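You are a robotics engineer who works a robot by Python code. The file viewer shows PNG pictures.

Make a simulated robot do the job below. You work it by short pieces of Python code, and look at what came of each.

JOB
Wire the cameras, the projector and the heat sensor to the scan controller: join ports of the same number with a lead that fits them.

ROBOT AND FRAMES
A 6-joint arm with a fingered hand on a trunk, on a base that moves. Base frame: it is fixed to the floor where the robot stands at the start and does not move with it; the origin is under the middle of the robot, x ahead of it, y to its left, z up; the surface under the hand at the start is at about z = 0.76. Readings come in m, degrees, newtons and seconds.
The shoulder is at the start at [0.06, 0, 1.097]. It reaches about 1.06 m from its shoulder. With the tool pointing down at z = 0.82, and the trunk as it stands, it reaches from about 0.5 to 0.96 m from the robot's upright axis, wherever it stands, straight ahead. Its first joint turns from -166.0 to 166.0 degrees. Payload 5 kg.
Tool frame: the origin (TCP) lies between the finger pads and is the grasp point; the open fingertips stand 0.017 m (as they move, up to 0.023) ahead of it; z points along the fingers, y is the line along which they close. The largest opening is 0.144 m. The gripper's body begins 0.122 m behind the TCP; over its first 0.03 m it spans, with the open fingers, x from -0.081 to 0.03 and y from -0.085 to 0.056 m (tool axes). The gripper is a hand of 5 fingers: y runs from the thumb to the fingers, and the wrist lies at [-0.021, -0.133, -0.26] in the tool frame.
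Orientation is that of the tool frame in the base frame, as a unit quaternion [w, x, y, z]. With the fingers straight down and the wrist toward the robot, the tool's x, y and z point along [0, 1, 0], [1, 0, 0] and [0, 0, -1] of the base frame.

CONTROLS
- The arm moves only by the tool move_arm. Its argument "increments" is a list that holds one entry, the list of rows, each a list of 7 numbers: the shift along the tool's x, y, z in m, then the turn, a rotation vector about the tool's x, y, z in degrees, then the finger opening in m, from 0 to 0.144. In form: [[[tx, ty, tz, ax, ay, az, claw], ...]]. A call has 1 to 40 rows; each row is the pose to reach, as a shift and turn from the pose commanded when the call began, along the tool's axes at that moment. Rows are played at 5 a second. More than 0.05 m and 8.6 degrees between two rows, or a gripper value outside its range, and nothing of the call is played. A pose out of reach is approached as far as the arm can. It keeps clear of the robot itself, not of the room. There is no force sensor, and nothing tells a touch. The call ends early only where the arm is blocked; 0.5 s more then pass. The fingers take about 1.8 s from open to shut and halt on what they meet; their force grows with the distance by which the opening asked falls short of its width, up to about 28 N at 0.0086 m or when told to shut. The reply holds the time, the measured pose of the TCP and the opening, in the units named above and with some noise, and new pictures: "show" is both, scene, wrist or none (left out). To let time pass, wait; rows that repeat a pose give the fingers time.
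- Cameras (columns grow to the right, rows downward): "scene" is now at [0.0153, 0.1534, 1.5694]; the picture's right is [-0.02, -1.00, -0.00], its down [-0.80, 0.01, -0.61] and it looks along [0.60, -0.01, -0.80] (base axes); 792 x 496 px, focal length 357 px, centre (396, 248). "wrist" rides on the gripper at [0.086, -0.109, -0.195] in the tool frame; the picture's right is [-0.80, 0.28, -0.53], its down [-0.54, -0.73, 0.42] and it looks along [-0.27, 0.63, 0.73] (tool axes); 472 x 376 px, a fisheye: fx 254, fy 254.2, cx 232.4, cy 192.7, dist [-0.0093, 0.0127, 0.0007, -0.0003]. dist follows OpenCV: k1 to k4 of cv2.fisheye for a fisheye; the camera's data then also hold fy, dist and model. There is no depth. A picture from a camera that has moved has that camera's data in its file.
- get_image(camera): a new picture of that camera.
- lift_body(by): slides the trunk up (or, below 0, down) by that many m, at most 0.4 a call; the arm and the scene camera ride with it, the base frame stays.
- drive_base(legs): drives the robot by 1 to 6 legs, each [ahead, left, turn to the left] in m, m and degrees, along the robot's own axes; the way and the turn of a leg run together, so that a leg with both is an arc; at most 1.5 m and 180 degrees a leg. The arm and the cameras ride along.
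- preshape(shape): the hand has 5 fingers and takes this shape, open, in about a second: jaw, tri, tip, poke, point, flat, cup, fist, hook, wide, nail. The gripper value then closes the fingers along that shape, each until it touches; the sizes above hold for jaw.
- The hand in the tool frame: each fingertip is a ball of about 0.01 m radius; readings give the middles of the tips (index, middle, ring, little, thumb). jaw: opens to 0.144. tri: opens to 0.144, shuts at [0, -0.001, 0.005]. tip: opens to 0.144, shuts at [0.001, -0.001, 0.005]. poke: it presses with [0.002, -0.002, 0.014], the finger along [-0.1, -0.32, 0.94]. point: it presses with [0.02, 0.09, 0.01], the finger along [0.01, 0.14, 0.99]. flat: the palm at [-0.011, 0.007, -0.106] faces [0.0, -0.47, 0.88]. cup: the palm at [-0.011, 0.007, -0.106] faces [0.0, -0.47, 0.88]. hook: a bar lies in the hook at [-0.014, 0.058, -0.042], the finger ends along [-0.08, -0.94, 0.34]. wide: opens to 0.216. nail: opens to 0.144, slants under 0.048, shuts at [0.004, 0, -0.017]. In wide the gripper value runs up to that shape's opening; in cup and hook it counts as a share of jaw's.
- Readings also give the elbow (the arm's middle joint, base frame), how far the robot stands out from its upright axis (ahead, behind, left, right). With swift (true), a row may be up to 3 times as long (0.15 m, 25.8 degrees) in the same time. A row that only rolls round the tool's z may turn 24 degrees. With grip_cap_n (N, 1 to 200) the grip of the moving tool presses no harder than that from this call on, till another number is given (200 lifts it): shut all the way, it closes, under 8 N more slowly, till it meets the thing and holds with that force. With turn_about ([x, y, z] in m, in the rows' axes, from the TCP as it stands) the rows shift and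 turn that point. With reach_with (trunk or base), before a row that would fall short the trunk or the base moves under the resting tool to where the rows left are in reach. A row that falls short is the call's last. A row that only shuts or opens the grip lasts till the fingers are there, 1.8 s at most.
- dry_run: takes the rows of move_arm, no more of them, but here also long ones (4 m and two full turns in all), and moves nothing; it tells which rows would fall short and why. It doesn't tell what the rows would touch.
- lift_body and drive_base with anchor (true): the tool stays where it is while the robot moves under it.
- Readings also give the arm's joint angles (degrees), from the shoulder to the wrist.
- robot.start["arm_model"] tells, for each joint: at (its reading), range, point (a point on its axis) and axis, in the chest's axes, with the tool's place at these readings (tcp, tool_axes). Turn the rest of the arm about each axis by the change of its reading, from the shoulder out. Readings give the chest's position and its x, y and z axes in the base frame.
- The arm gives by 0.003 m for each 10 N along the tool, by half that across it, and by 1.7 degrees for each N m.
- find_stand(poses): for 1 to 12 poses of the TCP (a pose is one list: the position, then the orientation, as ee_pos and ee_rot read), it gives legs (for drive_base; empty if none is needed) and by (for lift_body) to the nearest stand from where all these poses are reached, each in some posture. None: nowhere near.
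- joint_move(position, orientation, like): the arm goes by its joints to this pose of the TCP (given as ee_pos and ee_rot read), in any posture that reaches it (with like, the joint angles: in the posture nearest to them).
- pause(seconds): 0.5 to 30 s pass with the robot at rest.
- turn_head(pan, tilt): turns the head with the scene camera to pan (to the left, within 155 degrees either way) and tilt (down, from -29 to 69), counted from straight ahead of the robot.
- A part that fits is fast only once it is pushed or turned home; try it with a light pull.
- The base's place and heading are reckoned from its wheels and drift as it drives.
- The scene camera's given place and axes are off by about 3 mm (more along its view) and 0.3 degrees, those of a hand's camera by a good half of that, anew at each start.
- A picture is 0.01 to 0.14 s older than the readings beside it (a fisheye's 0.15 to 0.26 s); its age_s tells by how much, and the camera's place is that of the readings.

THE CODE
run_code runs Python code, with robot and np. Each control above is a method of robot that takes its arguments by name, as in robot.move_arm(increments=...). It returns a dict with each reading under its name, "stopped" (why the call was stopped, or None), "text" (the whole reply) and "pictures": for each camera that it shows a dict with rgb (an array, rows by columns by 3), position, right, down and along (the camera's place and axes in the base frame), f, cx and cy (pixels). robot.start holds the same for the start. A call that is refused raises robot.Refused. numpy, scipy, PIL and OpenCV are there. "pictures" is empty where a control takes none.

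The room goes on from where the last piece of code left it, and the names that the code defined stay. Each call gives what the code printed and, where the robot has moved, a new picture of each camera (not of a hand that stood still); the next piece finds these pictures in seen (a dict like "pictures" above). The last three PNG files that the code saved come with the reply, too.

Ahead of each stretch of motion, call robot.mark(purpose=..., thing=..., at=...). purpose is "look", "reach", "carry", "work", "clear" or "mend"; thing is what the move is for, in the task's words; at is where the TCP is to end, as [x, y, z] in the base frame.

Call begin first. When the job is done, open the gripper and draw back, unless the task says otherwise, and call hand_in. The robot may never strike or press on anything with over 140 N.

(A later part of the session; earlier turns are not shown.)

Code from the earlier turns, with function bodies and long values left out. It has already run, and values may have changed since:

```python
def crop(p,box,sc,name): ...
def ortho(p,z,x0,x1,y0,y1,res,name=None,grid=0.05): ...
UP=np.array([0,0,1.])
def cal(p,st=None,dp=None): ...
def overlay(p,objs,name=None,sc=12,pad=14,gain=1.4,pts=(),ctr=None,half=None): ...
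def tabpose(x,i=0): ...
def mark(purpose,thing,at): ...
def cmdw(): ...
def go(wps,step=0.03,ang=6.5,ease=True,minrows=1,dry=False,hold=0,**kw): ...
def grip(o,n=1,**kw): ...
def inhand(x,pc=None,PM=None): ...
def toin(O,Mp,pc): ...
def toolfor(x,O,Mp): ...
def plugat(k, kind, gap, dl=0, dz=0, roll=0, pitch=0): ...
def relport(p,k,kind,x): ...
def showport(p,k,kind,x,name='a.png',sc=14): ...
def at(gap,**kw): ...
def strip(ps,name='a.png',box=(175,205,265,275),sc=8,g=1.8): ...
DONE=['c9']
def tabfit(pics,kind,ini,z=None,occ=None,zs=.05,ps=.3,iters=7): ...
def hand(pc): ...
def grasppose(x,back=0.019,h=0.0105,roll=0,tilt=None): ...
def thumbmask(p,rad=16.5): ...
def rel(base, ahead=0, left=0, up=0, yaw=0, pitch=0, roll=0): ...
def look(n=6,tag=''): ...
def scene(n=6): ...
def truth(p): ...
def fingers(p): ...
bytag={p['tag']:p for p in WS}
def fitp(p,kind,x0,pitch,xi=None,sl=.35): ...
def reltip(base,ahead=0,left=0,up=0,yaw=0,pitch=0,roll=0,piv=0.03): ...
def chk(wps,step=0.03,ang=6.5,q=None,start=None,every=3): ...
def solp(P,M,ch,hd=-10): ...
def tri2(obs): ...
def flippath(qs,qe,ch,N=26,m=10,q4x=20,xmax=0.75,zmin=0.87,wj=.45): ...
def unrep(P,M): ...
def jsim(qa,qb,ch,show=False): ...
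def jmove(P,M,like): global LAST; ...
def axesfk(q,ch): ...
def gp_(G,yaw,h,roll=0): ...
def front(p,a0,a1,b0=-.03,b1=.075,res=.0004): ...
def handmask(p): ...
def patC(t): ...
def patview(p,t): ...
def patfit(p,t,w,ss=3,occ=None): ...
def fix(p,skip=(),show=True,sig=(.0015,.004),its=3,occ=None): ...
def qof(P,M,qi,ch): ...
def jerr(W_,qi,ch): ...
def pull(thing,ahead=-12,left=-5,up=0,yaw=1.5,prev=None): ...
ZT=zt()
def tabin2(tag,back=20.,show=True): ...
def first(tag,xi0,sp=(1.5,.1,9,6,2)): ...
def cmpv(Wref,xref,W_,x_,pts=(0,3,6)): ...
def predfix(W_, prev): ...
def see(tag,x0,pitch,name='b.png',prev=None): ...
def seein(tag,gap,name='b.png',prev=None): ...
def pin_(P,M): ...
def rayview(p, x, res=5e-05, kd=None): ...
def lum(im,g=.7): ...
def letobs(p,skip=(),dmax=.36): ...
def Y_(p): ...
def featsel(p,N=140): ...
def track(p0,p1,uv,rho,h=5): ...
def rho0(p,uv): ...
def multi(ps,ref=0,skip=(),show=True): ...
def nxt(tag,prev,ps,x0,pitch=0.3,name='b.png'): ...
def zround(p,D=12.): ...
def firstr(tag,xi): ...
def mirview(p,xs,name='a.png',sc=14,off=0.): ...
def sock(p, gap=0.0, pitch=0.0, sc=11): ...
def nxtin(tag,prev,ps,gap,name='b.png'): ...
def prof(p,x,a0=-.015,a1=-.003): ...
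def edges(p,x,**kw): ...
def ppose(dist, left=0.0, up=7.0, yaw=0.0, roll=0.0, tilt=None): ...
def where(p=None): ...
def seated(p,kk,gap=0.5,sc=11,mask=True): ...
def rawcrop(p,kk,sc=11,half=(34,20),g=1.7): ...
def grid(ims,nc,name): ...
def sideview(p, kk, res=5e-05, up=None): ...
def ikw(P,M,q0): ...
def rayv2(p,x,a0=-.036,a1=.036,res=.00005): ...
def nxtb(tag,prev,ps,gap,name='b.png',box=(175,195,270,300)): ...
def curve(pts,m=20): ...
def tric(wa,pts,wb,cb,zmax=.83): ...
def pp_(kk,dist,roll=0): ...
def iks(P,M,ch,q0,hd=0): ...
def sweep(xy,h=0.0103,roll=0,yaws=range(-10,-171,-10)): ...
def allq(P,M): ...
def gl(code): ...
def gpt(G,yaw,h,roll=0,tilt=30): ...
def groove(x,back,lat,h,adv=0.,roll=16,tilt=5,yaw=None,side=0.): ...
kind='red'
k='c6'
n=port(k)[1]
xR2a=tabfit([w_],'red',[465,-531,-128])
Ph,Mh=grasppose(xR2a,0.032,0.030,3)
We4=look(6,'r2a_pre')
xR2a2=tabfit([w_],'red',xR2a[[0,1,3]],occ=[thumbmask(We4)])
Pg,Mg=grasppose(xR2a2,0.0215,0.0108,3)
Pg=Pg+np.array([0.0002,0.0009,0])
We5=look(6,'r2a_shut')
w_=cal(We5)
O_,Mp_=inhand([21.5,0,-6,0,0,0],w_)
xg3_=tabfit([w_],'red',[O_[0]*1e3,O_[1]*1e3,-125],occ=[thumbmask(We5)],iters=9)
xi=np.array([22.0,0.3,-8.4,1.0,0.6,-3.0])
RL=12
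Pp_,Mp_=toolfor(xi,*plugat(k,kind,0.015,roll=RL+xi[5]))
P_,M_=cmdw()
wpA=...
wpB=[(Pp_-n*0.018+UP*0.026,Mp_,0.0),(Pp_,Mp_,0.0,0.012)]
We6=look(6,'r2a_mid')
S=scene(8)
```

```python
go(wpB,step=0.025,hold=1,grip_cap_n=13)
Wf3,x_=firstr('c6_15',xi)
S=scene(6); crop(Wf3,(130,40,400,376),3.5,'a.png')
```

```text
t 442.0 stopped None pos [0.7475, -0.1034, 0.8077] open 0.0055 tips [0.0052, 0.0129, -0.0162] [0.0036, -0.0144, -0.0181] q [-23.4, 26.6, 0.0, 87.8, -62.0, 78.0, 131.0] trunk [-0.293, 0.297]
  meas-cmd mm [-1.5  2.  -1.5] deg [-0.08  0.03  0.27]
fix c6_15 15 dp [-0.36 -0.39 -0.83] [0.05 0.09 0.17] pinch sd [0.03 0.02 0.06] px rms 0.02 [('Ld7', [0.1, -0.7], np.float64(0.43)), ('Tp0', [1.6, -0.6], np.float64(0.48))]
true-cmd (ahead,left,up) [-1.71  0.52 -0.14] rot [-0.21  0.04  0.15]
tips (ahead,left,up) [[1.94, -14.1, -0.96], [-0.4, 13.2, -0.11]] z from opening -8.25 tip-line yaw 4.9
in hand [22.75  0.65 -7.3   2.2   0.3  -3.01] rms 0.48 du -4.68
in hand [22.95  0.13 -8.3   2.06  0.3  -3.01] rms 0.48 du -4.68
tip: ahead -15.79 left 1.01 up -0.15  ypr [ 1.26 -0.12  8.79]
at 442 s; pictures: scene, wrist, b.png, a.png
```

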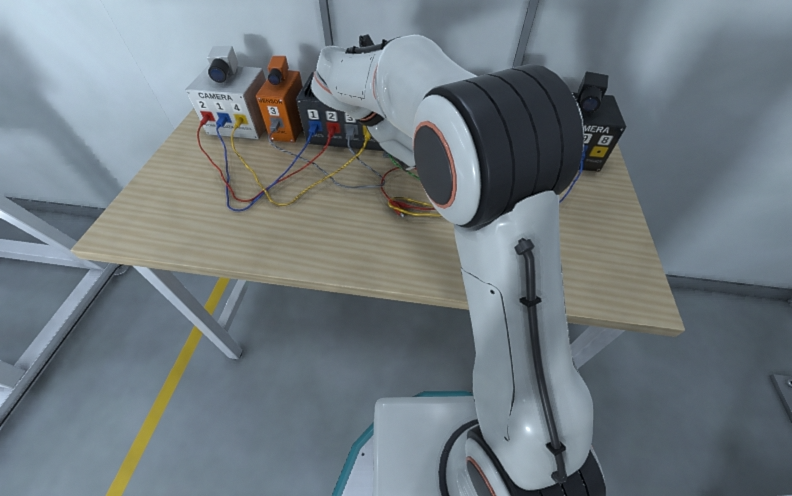

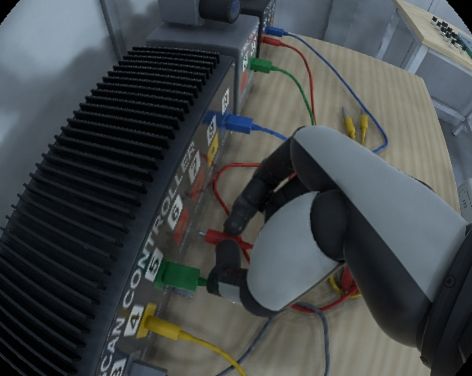

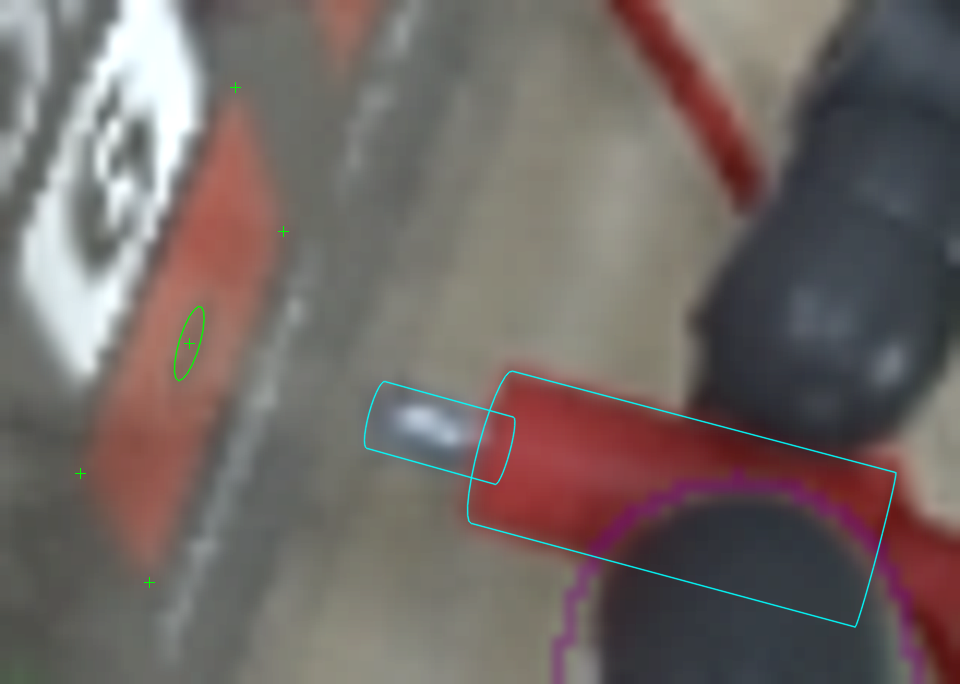

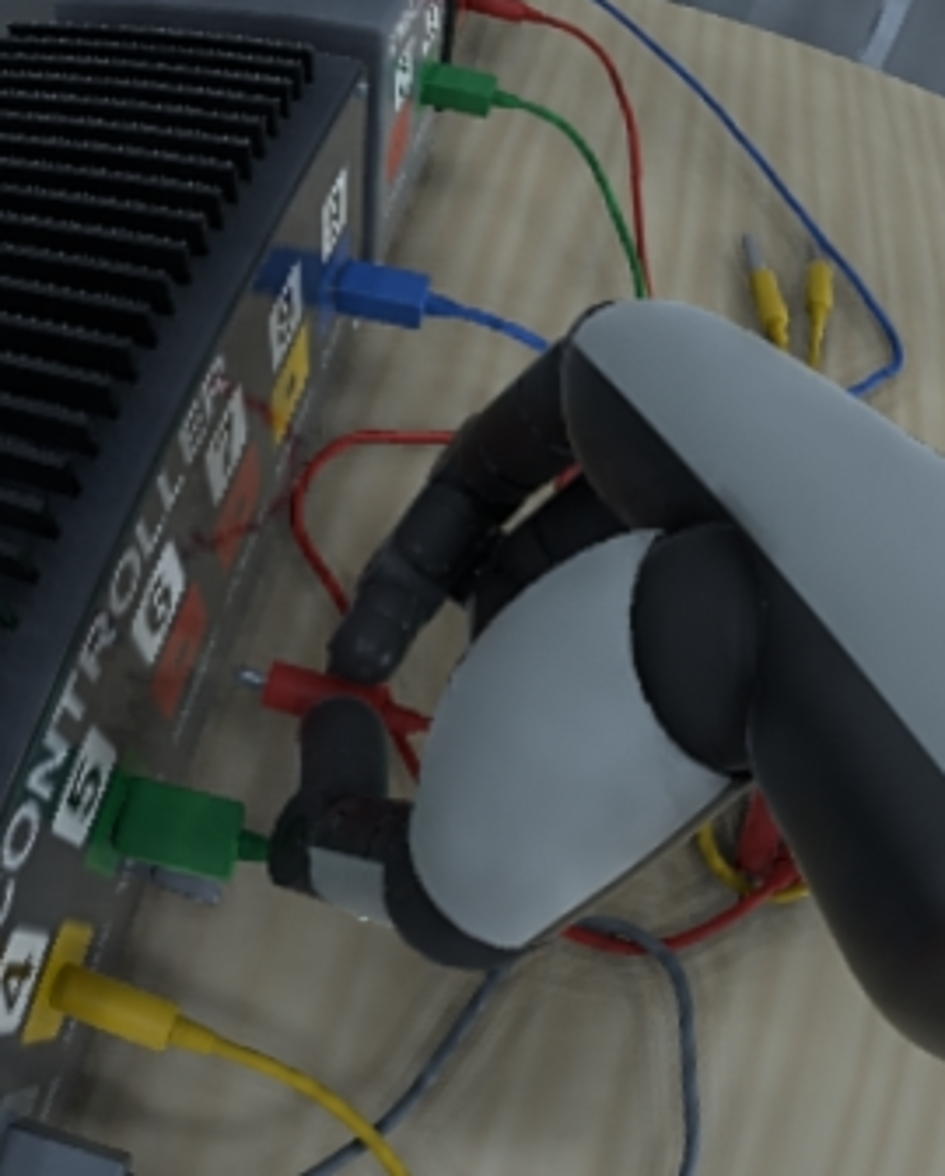

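```python
PT=0.6
x_=fitp(Wf3,kind,np.array([22.9,0.1,-8.3,2,PT,-3]),PT,sl=3); O,Mp=relport(Wf3,k,kind,x_); REF=(O,Mp,cmdw())
T_=at(0.002,roll=10); mark('carry','red lead 6',T_[0])
go([(*T_,0.0)],step=0.005,hold=1,grip_cap_n=13)
Wf4=look(6,'c6_2'); predfix(Wf4,Wf3); multi([Wf3,Wf4],ref=1)
x_=fitp(Wf4,kind,x_,PT,sl=3); O,Mp=relport(Wf4,k,kind,x_); showport(Wf4,k,kind,x_,'b.png',sc=12); where(Wf4); where(); crop(Wf4,(140,190,290,330),6,'a.png')
```

```text
in hand [22.96  0.14 -8.3   2.17  0.6  -3.  ] rms 0.47 du -4.68
tip: ahead -15.78 left 1.04 up 0.03  ypr [1.3 0.2 8.8]
t 443.6 stopped None pos [0.7616, -0.1073, 0.8092] open 0.0055 tips [0.0052, 0.0129, -0.0162] [0.0036, -0.0144, -0.0181] q [-22.4, 28.6, 0.0, 84.3, -60.8, 79.1, 129.7] trunk [-0.293, 0.297]
  meas-cmd mm [-0.9  0.8 -0.1] deg [-0.27  0.15  0.06]
used [136] med|e| 0.37 letter med 0.35 [15, 12]
c6_15 sd [0.03 0.02 0.06] true-cmd (ahead,left,up) [-1.73  0.54 -0.08] rot [-0.18  0.04  0.18]
c6_2 sd [0.03 0.02 0.06] true-cmd (ahead,left,up) [-1.3   0.18 -0.61] rot [-0.29  0.23 -0.01]
in hand [23.19  0.52 -8.3   1.16  0.6  -3.01] rms 0.57 du -4.63
tip: ahead -1.38 left -0.68 up -0.63  ypr [-1.15 -0.4   9.9 ]
pinch [-33.78  -2.38   7.57] ypr [-2.15 -1.25 12.89]
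pinch [-32.48  -2.56   8.18] ypr [-2.13 -1.04 13.18]
at 444 s; pictures: scene, wrist, b.png, a.png
```

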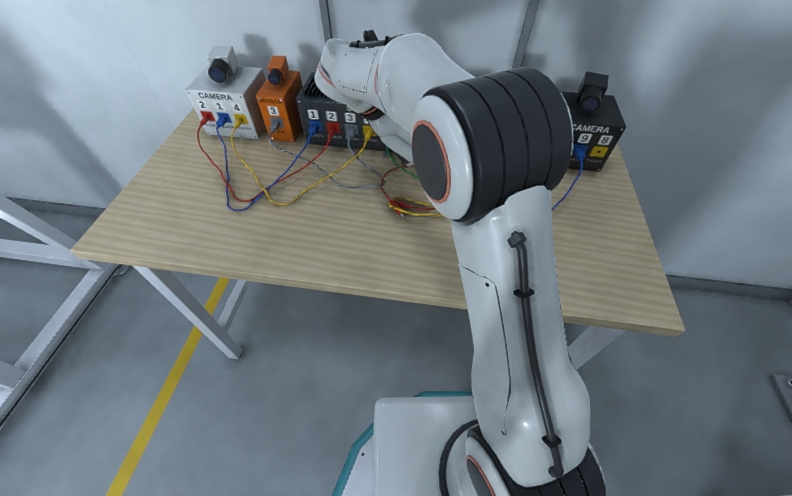

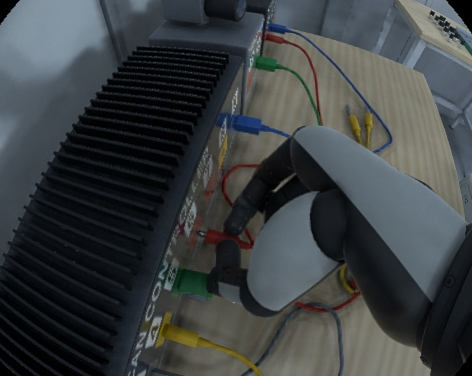

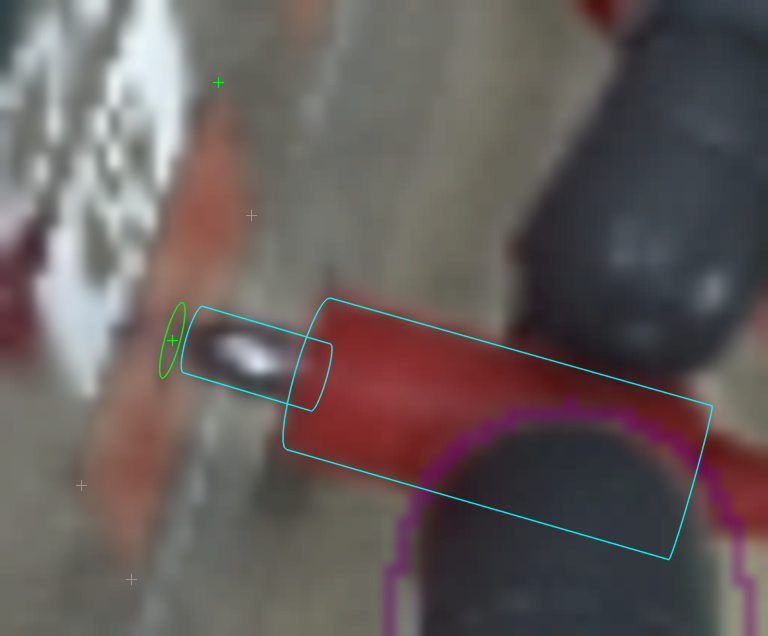

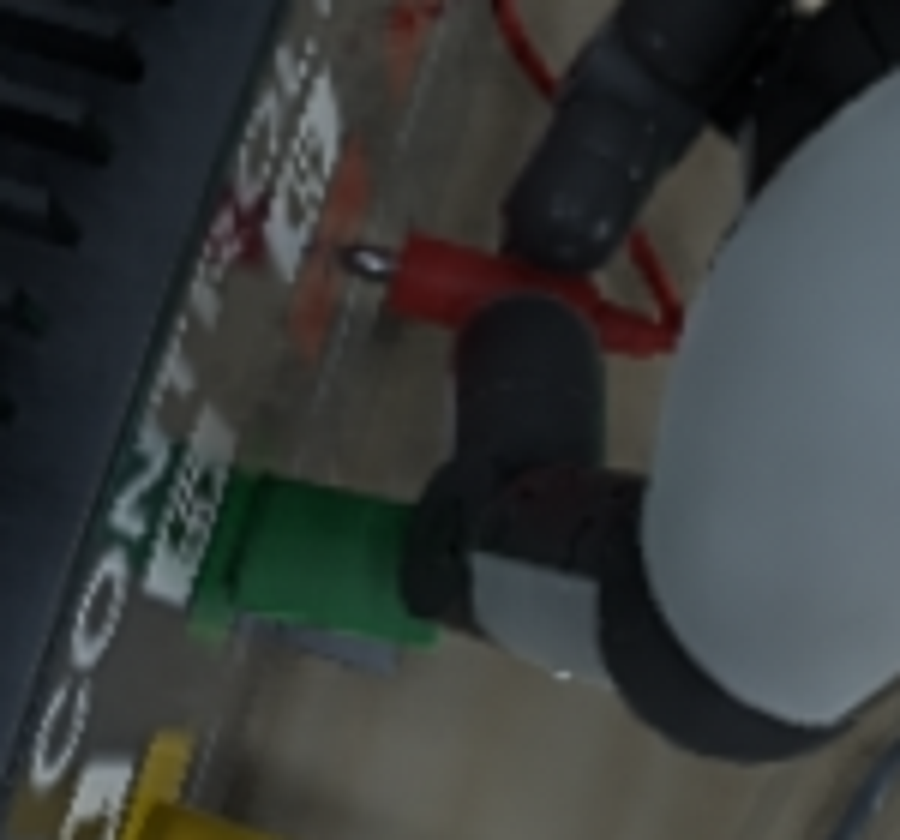

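```python
b=reltip(cmdw(),left=0.7,up=0.6,yaw=0.8,piv=0.032)
T1=rel(b,ahead=0.6); T_=rel(b,ahead=7.0,left=0.8,up=-0.1); mark('work','red lead 6',T_[0])
go([(*T1,0.0),(*T_,0.0)],step=0.0025,grip_cap_n=17)
Wf5,x_,REF=nxt('c6_in',Wf4,[Wf3,Wf4],x_,PT); where(Wf5); where()
```

```text
t 445.0 stopped None pos [0.7658, -0.1058, 0.808] open 0.0056 tips [0.0052, 0.0129, -0.0162] [0.003, -0.0137, -0.0185] q [-22.1, 29.2, 0.0, 83.3, -60.1, 78.6, 128.5] trunk [-0.293, 0.297]
  meas-cmd mm [-3.7  2.4 -1.8] deg [0.13 0.38 0.1 ]
true-cmd (ahead,left,up) [-3.09  0.92 -0.79] rot [ 0.11  0.41 -0.02]
in hand [21.87  0.12 -8.3  -0.63  0.6  -3.02] rms 0.83 du -4.28
tip: ahead 2.42 left 0.29 up -0.71  ypr [-2.1  -1.   10.25]
pinch [-28.57  -0.59   7.89] ypr [-1.35 -1.45 13.29]
pinch [-25.47  -1.51   8.68] ypr [-1.33 -1.04 13.18]
at 445 s; pictures: scene, wrist, b.png, a.png
```

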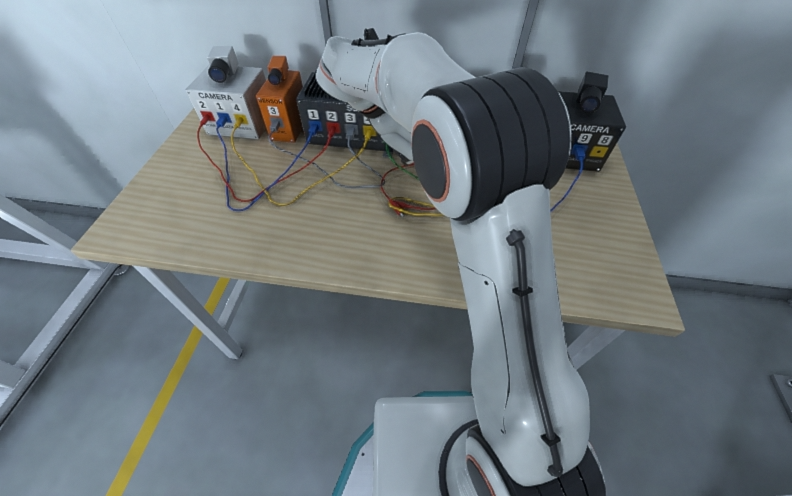

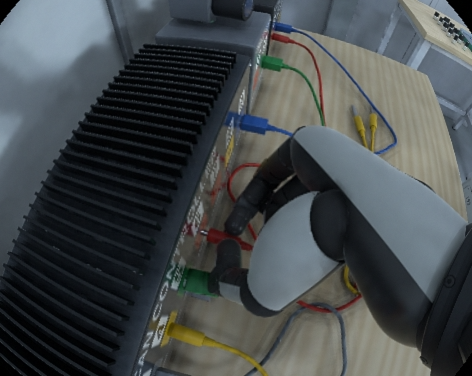

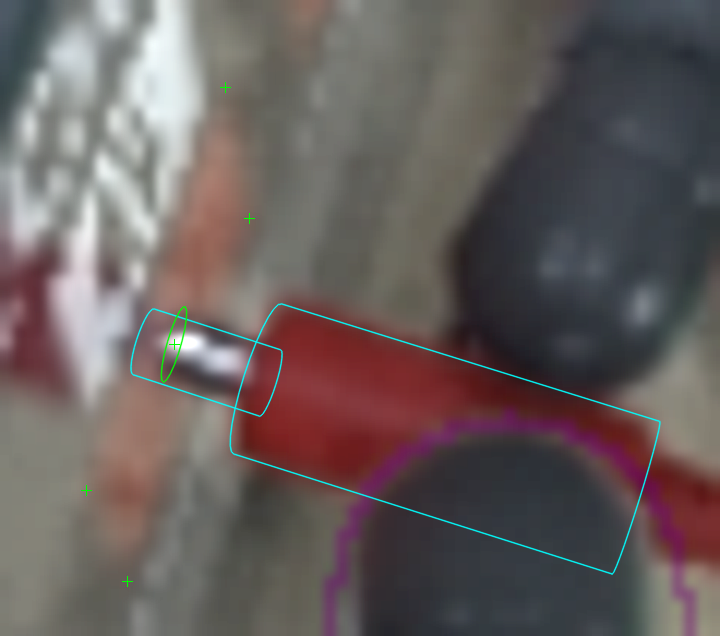

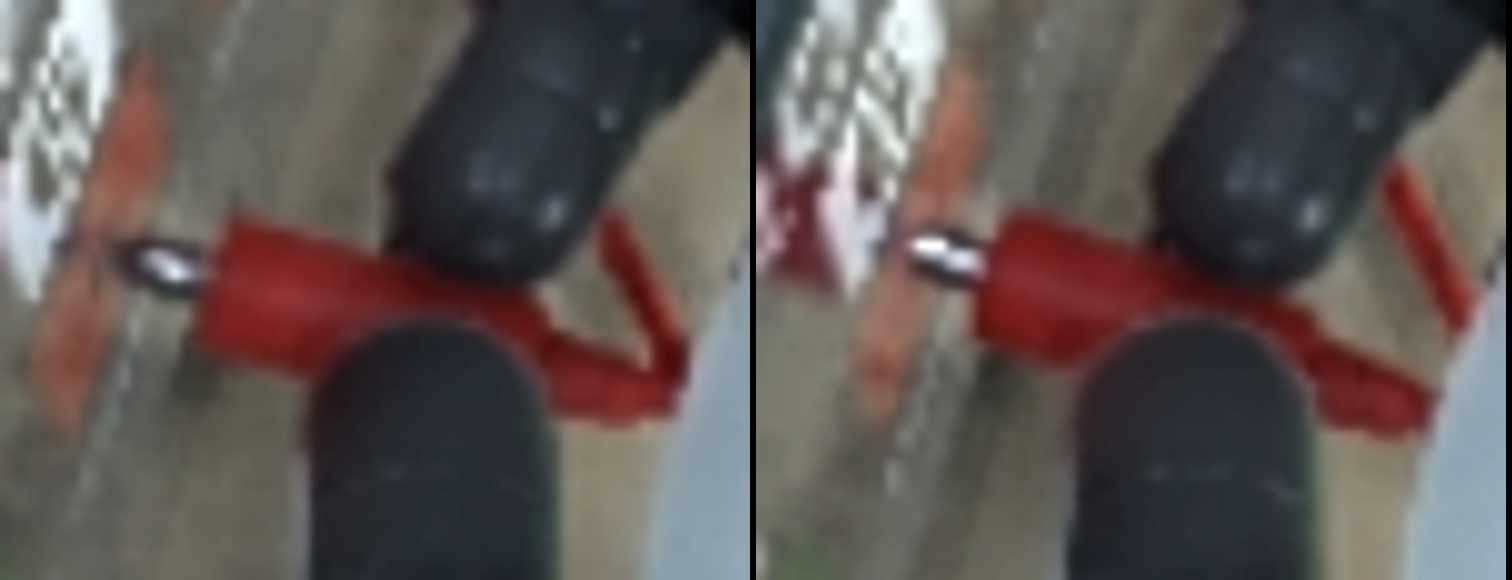

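```python
b=cmdw(); T1=rel(b,ahead=1.5,left=-1.3,up=0.3); T_=rel(b,ahead=9.0,left=-2.0,up=0.4); mark('work','red lead 6',T_[0])
go([(*T1,0.0),(*T_,0.0)],step=0.0025,grip_cap_n=19)
Wf6,xs_=nxtb('c6_in2',Wf5,[Wf3,Wf4,Wf5],0.5); where()
```

```text
t 446.4 stopped None pos [0.7727, -0.1082, 0.8102] open 0.0053 tips [0.0065, 0.0129, -0.0162] [0.0026, -0.0126, -0.0178] q [-21.5, 30.0, 0.0, 82.0, -60.1, 78.6, 127.8] trunk [-0.293, 0.297]
  meas-cmd mm [-5.3  3.6  0. ] deg [0.13 0.38 0.1 ]
true-cmd (ahead,left,up) [-6.06  1.4  -1.43] rot [ 0.13  0.42 -0.02]
pinch [-22.54  -2.11   7.65] ypr [-1.35 -1.46 13.31]
socket: gap,left,up,ypr [ 4.71 -0.09  0.01  1.73  0.05 -0.  ] | in hand [ 18.   -0.5  -7.8   3.3   0.8 -13.4] du -2.2
pinch [-16.47  -3.51   9.08] ypr [-1.33 -1.04 13.18]
at 446 s; pictures: scene, wrist, b.png
```

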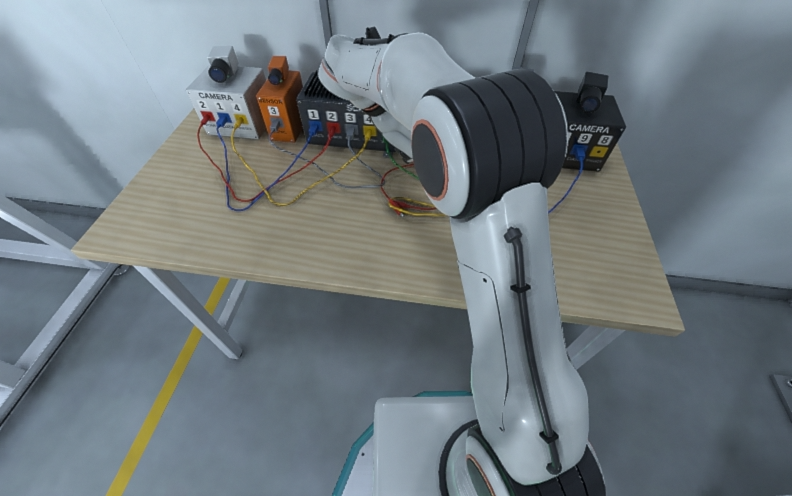

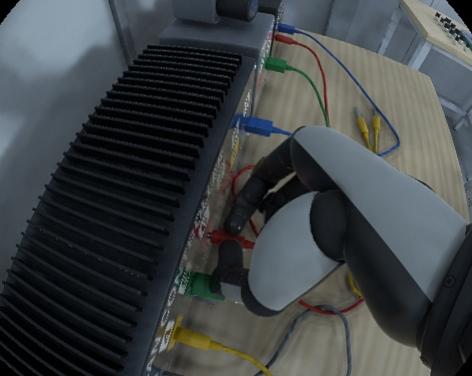

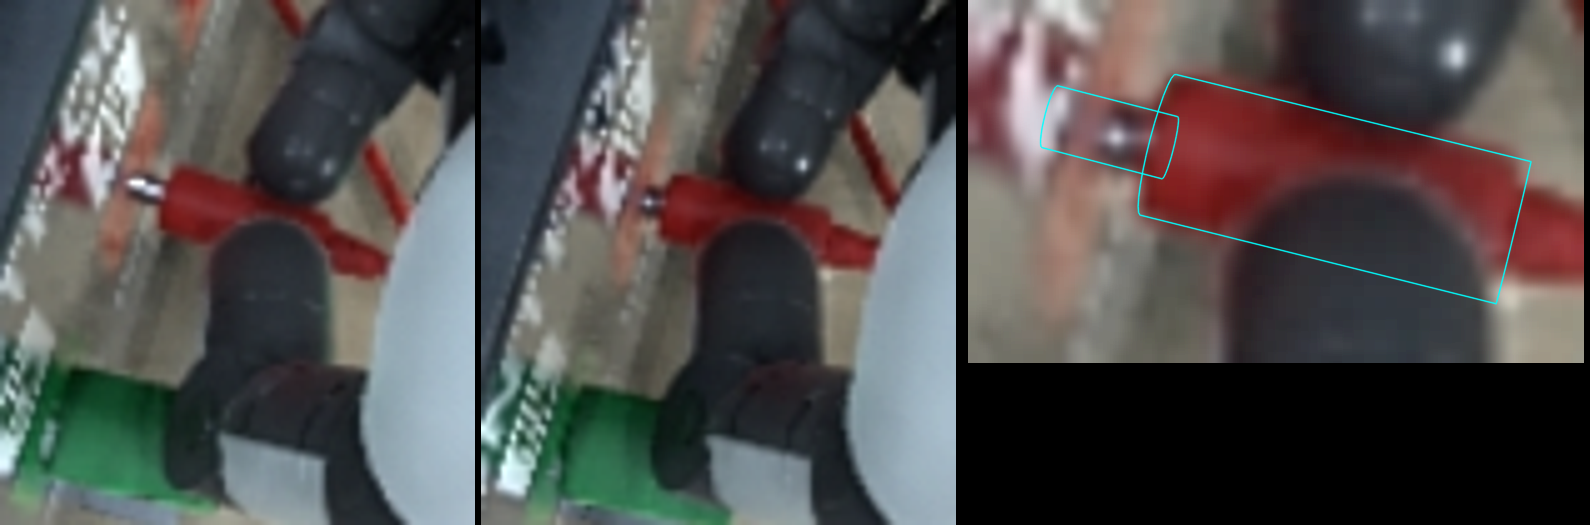

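```python
for zz in (-7.5,-8.3,-9.3):
    for pt_ in (-3,0.6,4):
        x_2=fitp(Wf6,kind,np.array([18,-0.3,zz,3,pt_,-3]),pt_,sl=3); relport(Wf6,k,kind,x_2)
strip([Wf5,Wf6],'a.png',box=(185,215,262,265),sc=12,g=2.0)
print(Wf4['tips'][[0,4]],Wf5['tips'][[0,4]],Wf6['tips'][[0,4]],fingers(Wf4),fingers(Wf5),fingers(Wf6))
for tg in ('Wq3','Wq4','Wq5','Wq6','d6_1','d6_in','d6_in2','d6_home'): print(tg,np.round(fingers(bytag[tg]),1).tolist())
```

```text
in hand [17.96 -0.35 -7.5   0.95 -3.   -3.01] rms 0.61 du -2.17
tip: ahead 4.50 left -0.60 up -1.71  ypr [ 0.26 -4.16 10.35]
in hand [18.06 -0.3  -7.5   2.85  0.6  -3.04] rms 0.62 du -2.17
tip: ahead 4.66 left -0.06 up 0.17  ypr [ 1.29 -0.22 10.32]
in hand [18.32 -0.34 -7.5   5.09  4.   -3.  ] rms 0.65 du -2.17
tip: ahead 4.85 left 0.58 up 2.01  ypr [ 2.67  3.61 10.41]
in hand [18.11 -0.8  -8.3   0.96 -3.   -3.01] rms 0.62 du -2.17
tip: ahead 4.62 left -0.84 up -2.60  ypr [ 0.27 -4.16 10.35]
in hand [18.27 -0.8  -8.3   3.06  0.6  -3.02] rms 0.63 du -2.17
tip: ahead 4.84 left -0.25 up -0.70  ypr [ 1.48 -0.17 10.35]
in hand [18.47 -0.79 -8.3   5.09  4.   -3.  ] rms 0.66 du -2.17
tip: ahead 4.97 left 0.33 up 1.13  ypr [ 2.67  3.61 10.41]
in hand [18.31 -1.34 -9.3   0.91 -3.   -3.01] rms 0.62 du -2.17
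tip: ahead 4.78 left -1.16 up -3.72  ypr [ 0.23 -4.17 10.35]
in hand [18.44 -1.36 -9.3   3.08  0.6  -3.02] rms 0.63 du -2.17
tip: ahead 4.98 left -0.55 up -1.80  ypr [ 1.5  -0.17 10.35]
in hand [18.65 -1.36 -9.3   5.15  4.   -3.  ] rms 0.65 du -2.17
tip: ahead 5.11 left 0.04 up 0.05  ypr [ 2.73  3.62 10.41]
[[ 0.0052  0.0129 -0.0162]
 [ 0.0036 -0.0144 -0.0181]] [[ 0.0052  0.0129 -0.0162]
 [ 0.003  -0.0137 -0.0185]] [[ 0.0065  0.0129 -0.0162]
 [ 0.0026 -0.0126 -0.0178]] (array([227.1027725, 251.1482919]), array([231.73475062, 228.18304588])) (array([228.09676006, 251.06072108]), array([232.37243068, 228.2187098 ])) (array([229.58716389, 251.04602735]), array([231.75662861, 226.62366288]))
Wq3 [[226.6, 251.3], [232.2, 226.4]]
Wq4 [[226.9, 251.3], [231.6, 228.2]]
Wq5 [[228.5, 251.2], [232.2, 226.6]]
Wq6 [[228.9, 251.3], [232.4, 226.1]]
d6_1 [[227.3, 251.6], [232.1, 226.5]]
d6_in [[228.2, 251.6], [232.6, 227.1]]
d6_in2 [[228.8, 251.6], [231.8, 226.2]]
d6_home [[228.8, 251.5], [231.9, 226.3]]
at 446 s; pictures: a.png
```

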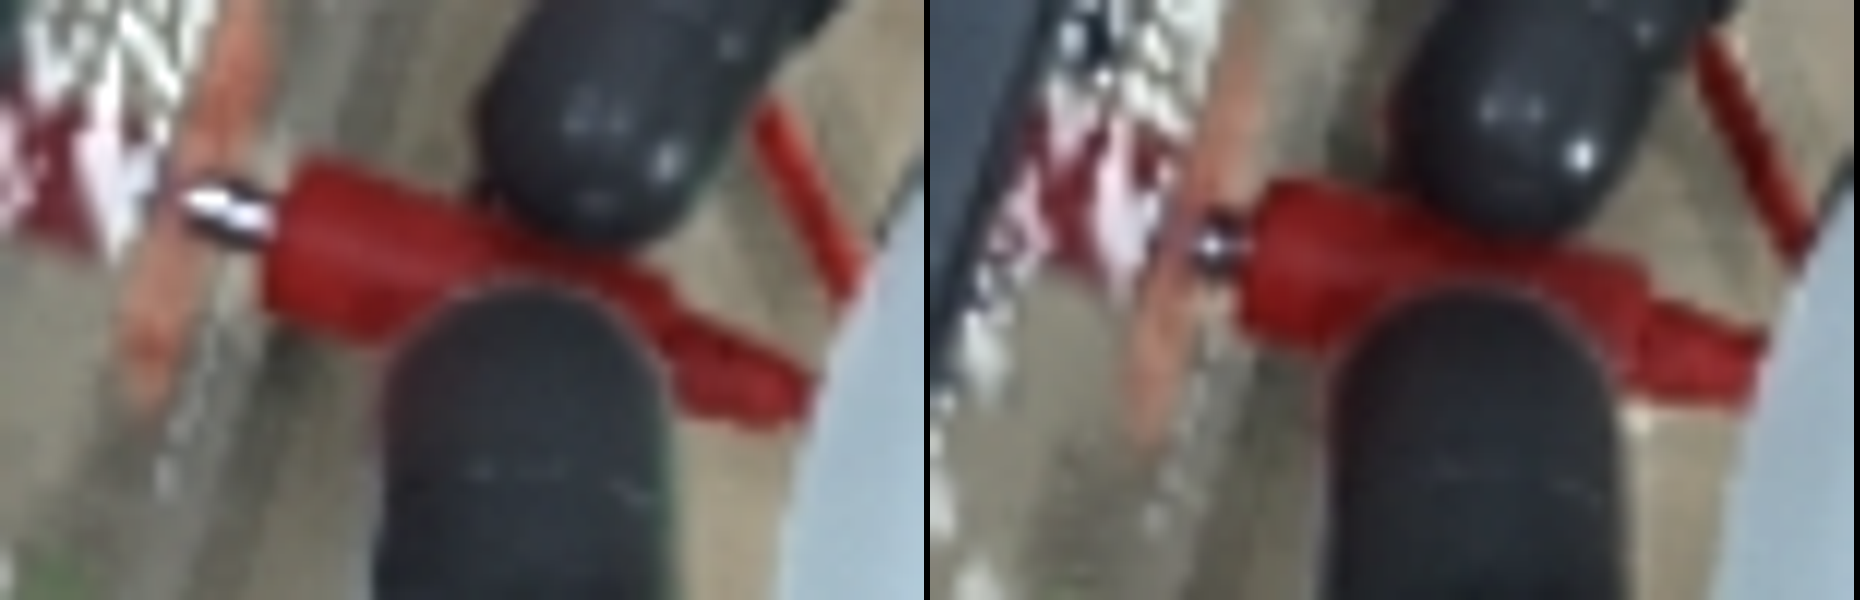

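```python
b=cmdw(); T1=rel(b,ahead=-3.5,left=1.2,up=0.5,yaw=-1.5); T_=rel(b,ahead=4.0,left=0.8,up=0.9,yaw=-2.5); mark('mend','red lead 6',T_[0])
go([(*T1,0.0),(*T_,0.0)],step=0.0028,grip_cap_n=22)
Wf7,xs_=nxtb('c6_in3',Wf6,[Wf4,Wf5,Wf6],1.0); where(); print(fingers(Wf7))
```

```text
t 447.8 stopped None pos [0.7765, -0.1078, 0.8092] open 0.0047 tips [0.0049, 0.0131, -0.016] [0.0026, -0.0126, -0.0178] q [-21.8, 31.8, 0.0, 79.2, -61.0, 81.8, 128.2] trunk [-0.293, 0.297]
  meas-cmd mm [-5.7  4.1 -1.9] deg [-0.03  0.37  0.15]
true-cmd (ahead,left,up) [-6.5   1.92 -1.2 ] rot [ 0.04  0.34 -0.02]
pinch [-18.98  -0.78   8.78] ypr [-3.86 -1.38 13.21]
socket: gap,left,up,ypr [ 0.69  0.12 -0.02 -0.87  0.   -0.02] | in hand [ 18.4  -0.9  -8.8   3.2   0.7 -13.3] du -2.1
pinch [-12.47  -2.71   9.98] ypr [-3.83 -1.04 13.18]
(array([229.41965112, 251.10407219]), array([231.51614059, 228.23433336]))
at 448 s; pictures: scene, wrist, b.png
```

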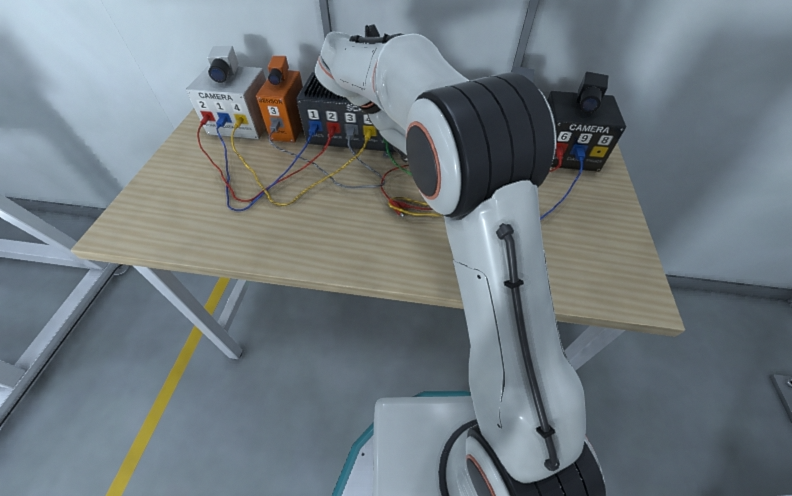

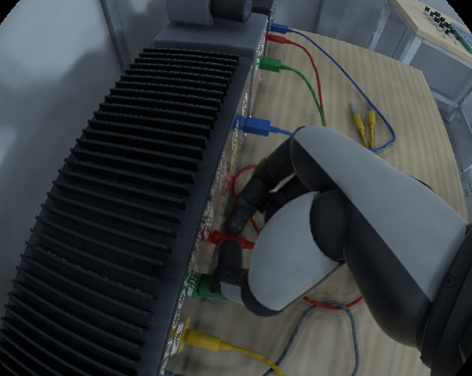

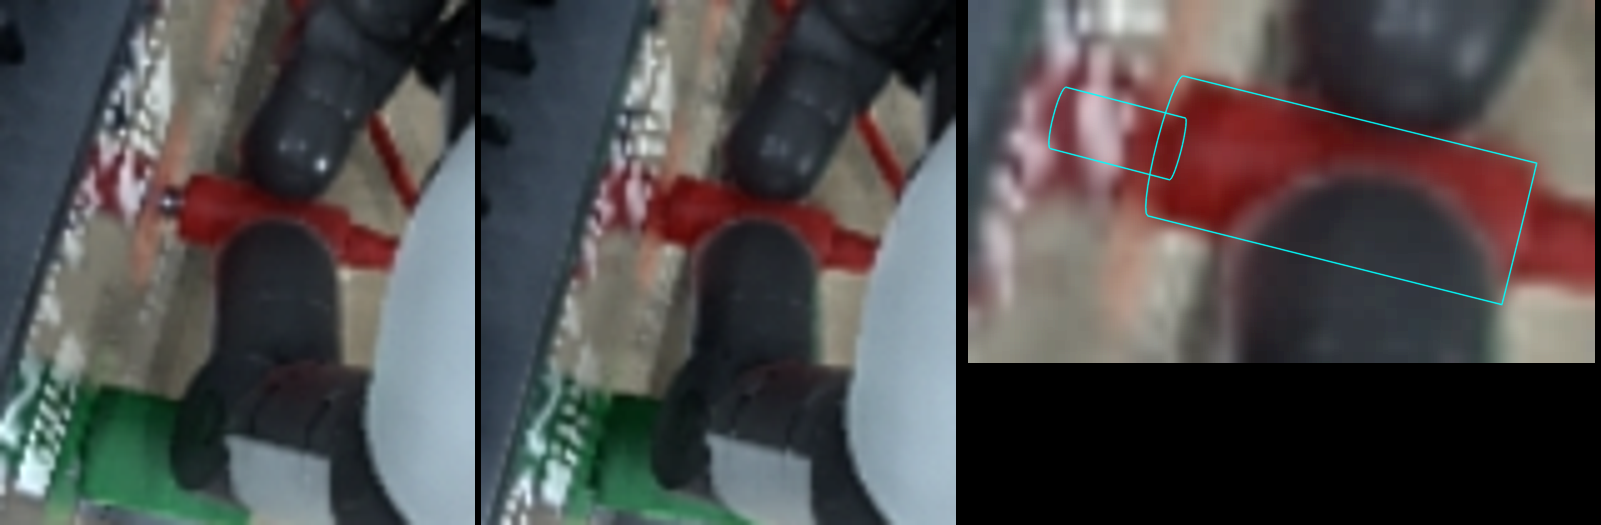

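```python
b=cmdw(); T_=rel(b,ahead=3.6,left=-0.9,up=0.1); mark('work','red lead 6',T_[0])
go([(*T_,0.0)],step=0.002,grip_cap_n=22)
Wf8,xs_=nxtb('c6_home',Wf7,[Wf5,Wf6,Wf7],0.0); where(); print(fingers(Wf8))
```

```text
t 448.6 stopped None pos [0.7781, -0.1084, 0.8094] open 0.0049 tips [0.0049, 0.0131, -0.016] [0.0026, -0.0126, -0.0178] q [-21.7, 32.0, 0.0, 78.9, -60.9, 81.8, 128.1] trunk [-0.293, 0.297]
  meas-cmd mm [-7.5  5.1 -1.8] deg [-0.05  0.26  0.14]
true-cmd (ahead,left,up) [-7.89  2.53 -1.19] rot [-0.01  0.29  0.  ]
pinch [-16.76  -1.08   8.88] ypr [-3.83 -1.32 13.16]
socket: gap,left,up,ypr [-0.61  0.04 -0.   -0.   -0.   -0.02] | in hand [ 17.5  -0.9  -8.9   4.    0.4 -13.2] du -2.3
pinch [-8.87 -3.61 10.08] ypr [-3.83 -1.04 13.18]
(array([229.07961353, 251.1741958 ]), array([231.3508078 , 227.31637247]))
at 449 s; pictures: scene, wrist, b.png
```

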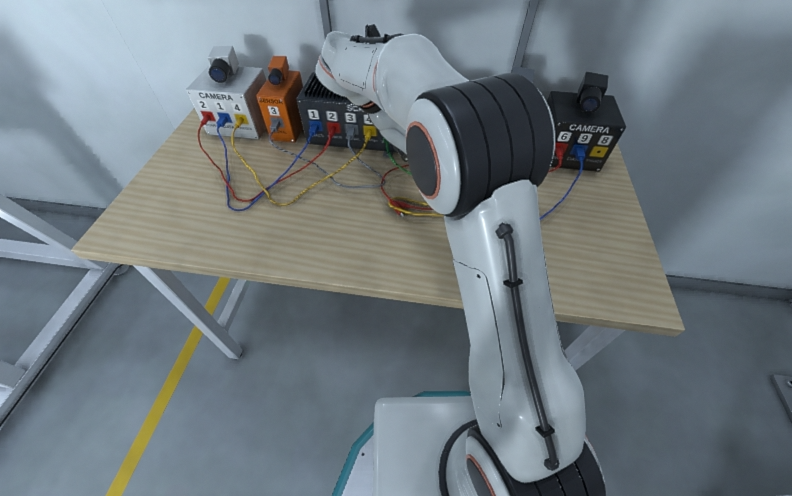

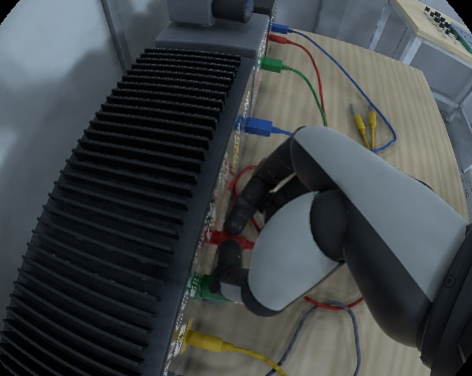

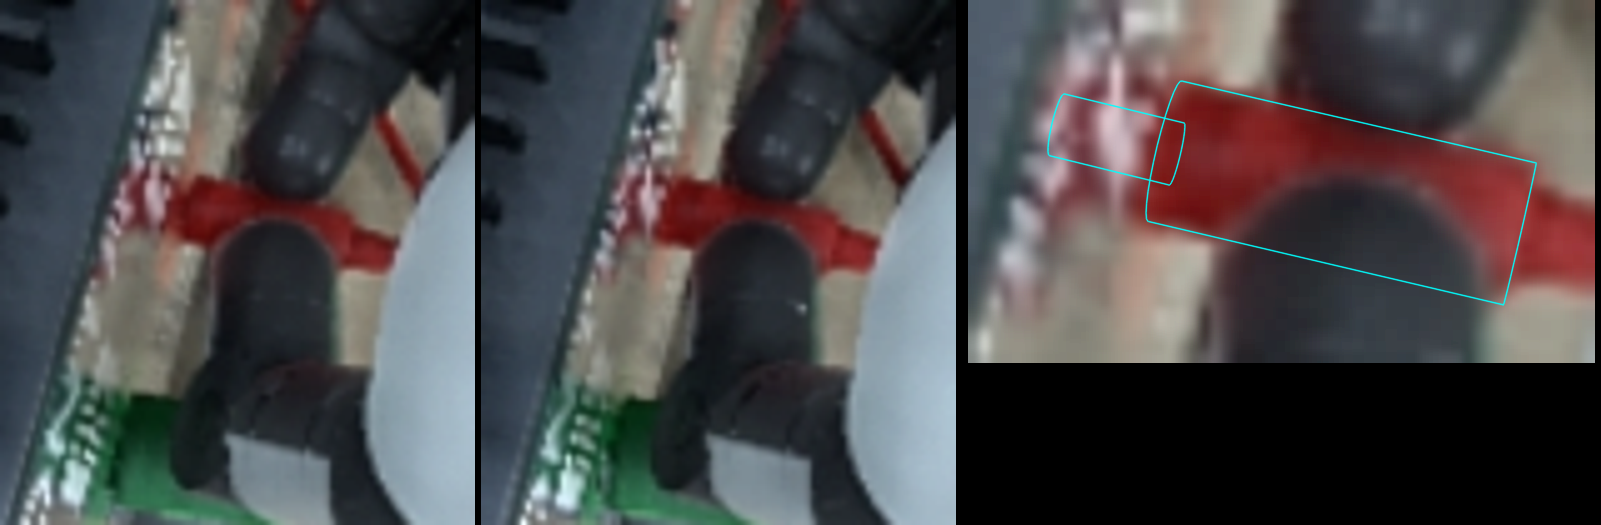

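```python
b=cmdw(); T1=rel(b,ahead=-6,left=1.8,up=-0.5); T_=rel(b,ahead=-11.5,left=2.6,up=-0.8,yaw=1.5); mark('work','red lead 6',T_[0])
go([(*T1,0.0),(*T_,0.0)],step=0.004,grip_cap_n=3)
Wf9,xs_=nxtb('c6_pull',Wf8,[Wf5,Wf7,Wf8],0.0); where()
```

```text
t 449.9 stopped None pos [0.7739, -0.1077, 0.8086] open 0.0054 tips [0.0043, 0.0129, -0.0167] [0.0037, -0.0147, -0.0182] q [-22.0, 30.6, 0.0, 81.2, -61.1, 79.8, 128.8] trunk [-0.293, 0.297]
  meas-cmd mm [-0.8  1.  -1.8] deg [-0.29 -0.09  0.22]
true-cmd (ahead,left,up) [ 0.46 -0.03 -0.98] rot [-0.13 -0.14 -0.06]
pinch [-19.91  -1.04   8.29] ypr [-2.39 -0.89 13.06]
socket: gap,left,up,ypr [-0.02  0.1  -0.01 -2.09 -0.01 -0.02] | in hand [ 20.   -0.1  -8.5   0.5   0.8 -13.1] du -8.2
pinch [-20.37  -1.01   9.28] ypr [-2.33 -1.04 13.18]
at 450 s; pictures: scene, wrist, b.png
```

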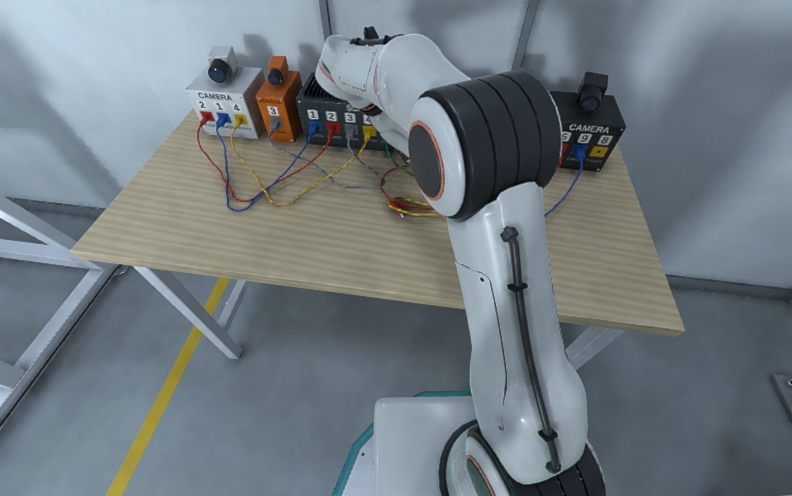

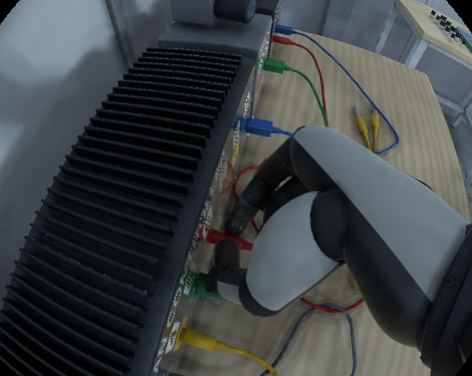

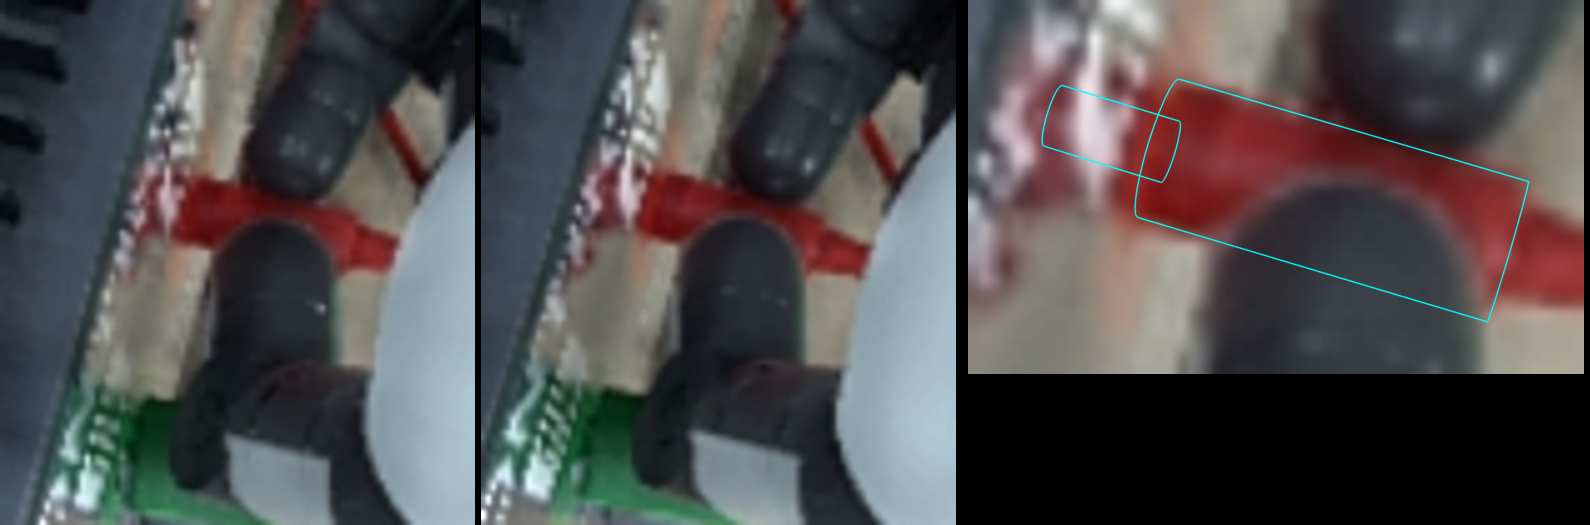

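```python
DONE.append('c6')
b=cmdw(); U1=rel(b,ahead=1.5); U2=rel(b,ahead=-2,left=-5,up=28)
mark('clear','red lead 6',U2[0])
go([(*U1,0.011)],grip_cap_n=200)
Ph,Mh=gp_((0.655,-0.10),-30,0.105,8)
q_=chk([(*U2,0.011,0.012),(Ph,Mh,0.014)])
go([(*U2,0.011,0.012),(Ph,Mh,0.014)],step=0.028)
Wg3=look(8,'r3_look'); Wg3['dp']=np.zeros(6); fix(Wg3); truth(Wg3)
grid([seated(Wg3,kk,mask=False,sc=9) for kk in ('c4','c5','c6','c9')],4,'a.png')
crop(Wg3,(60,60,440,376),4,'b.png')
S=scene(10); ortho(cal(S),ZT+.005,0.48,0.80,-0.25,0.12,0.0003,'c.png')
```

```text
t 450.6 stopped None pos [0.7756, -0.1079, 0.8094] open 0.0083 tips [0.0046, 0.0151, -0.0164] [0.0045, -0.0156, -0.0177] q [-22.0, 30.7, 0.0, 81.1, -61.0, 80.0, 128.8] trunk [-0.293, 0.297]
  meas-cmd mm [-0.6  1.1 -1. ] deg [-0.23 -0.08  0.  ]
0 [ 0.775 -0.102  0.816] [-21.  31.   0.  80. -61.  80. 128.] 
3 [ 0.768 -0.106  0.84 ] [-22.  29.   0.  79. -62.  85. 126.] 
6 [ 0.699 -0.104  0.847] [-27.  26.   0.  84. -68.  99. 134.] 
8 [ 0.66  -0.102  0.847] [-29.  23.   0.  88. -69. 103. 137.] 
rows 9 max joint step 4.8
t 453.0 stopped None pos [0.6599, -0.1063, 0.8458] open 0.0131 tips [0.0049, 0.0178, -0.0148] [0.0034, -0.0184, -0.0172] q [-29.4, 22.9, 0.0, 88.9, -69.2, 102.7, 137.7] trunk [-0.293, 0.297]
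  meas-cmd mm [-1.2  2.3 -1.4] deg [ 0.02 -0.15  0.45]
fix r3_look 11 dp [-1.23  0.31 -0.92] [ 0.02 -0.08  0.12] pinch sd [0.05 0.06 0.15] px rms 0.01 []
true-cmd (ahead,left,up) [-1.17  1.87  0.17] rot [ 0.14 -0.26  0.25]
r3_look c4 gap,left,up,ypr [-0.07  0.54  0.09 -0.14 -0.32 -0.07] sd gap 0.20
r3_look c5 gap,left,up,ypr [ 2.17  0.16 -0.04  4.9   0.7   0.13] sd gap 0.14
r3_look c6 gap,left,up,ypr [ 0.42  0.15 -0.   -1.77 -0.12 -0.02] sd gap 0.29
r3_look c9 gap,left,up,ypr [ 1.48  0.03 -0.07  0.55  0.15 -2.16] sd gap 0.11
at 453 s; pictures: scene, wrist, b.png, c.png
```

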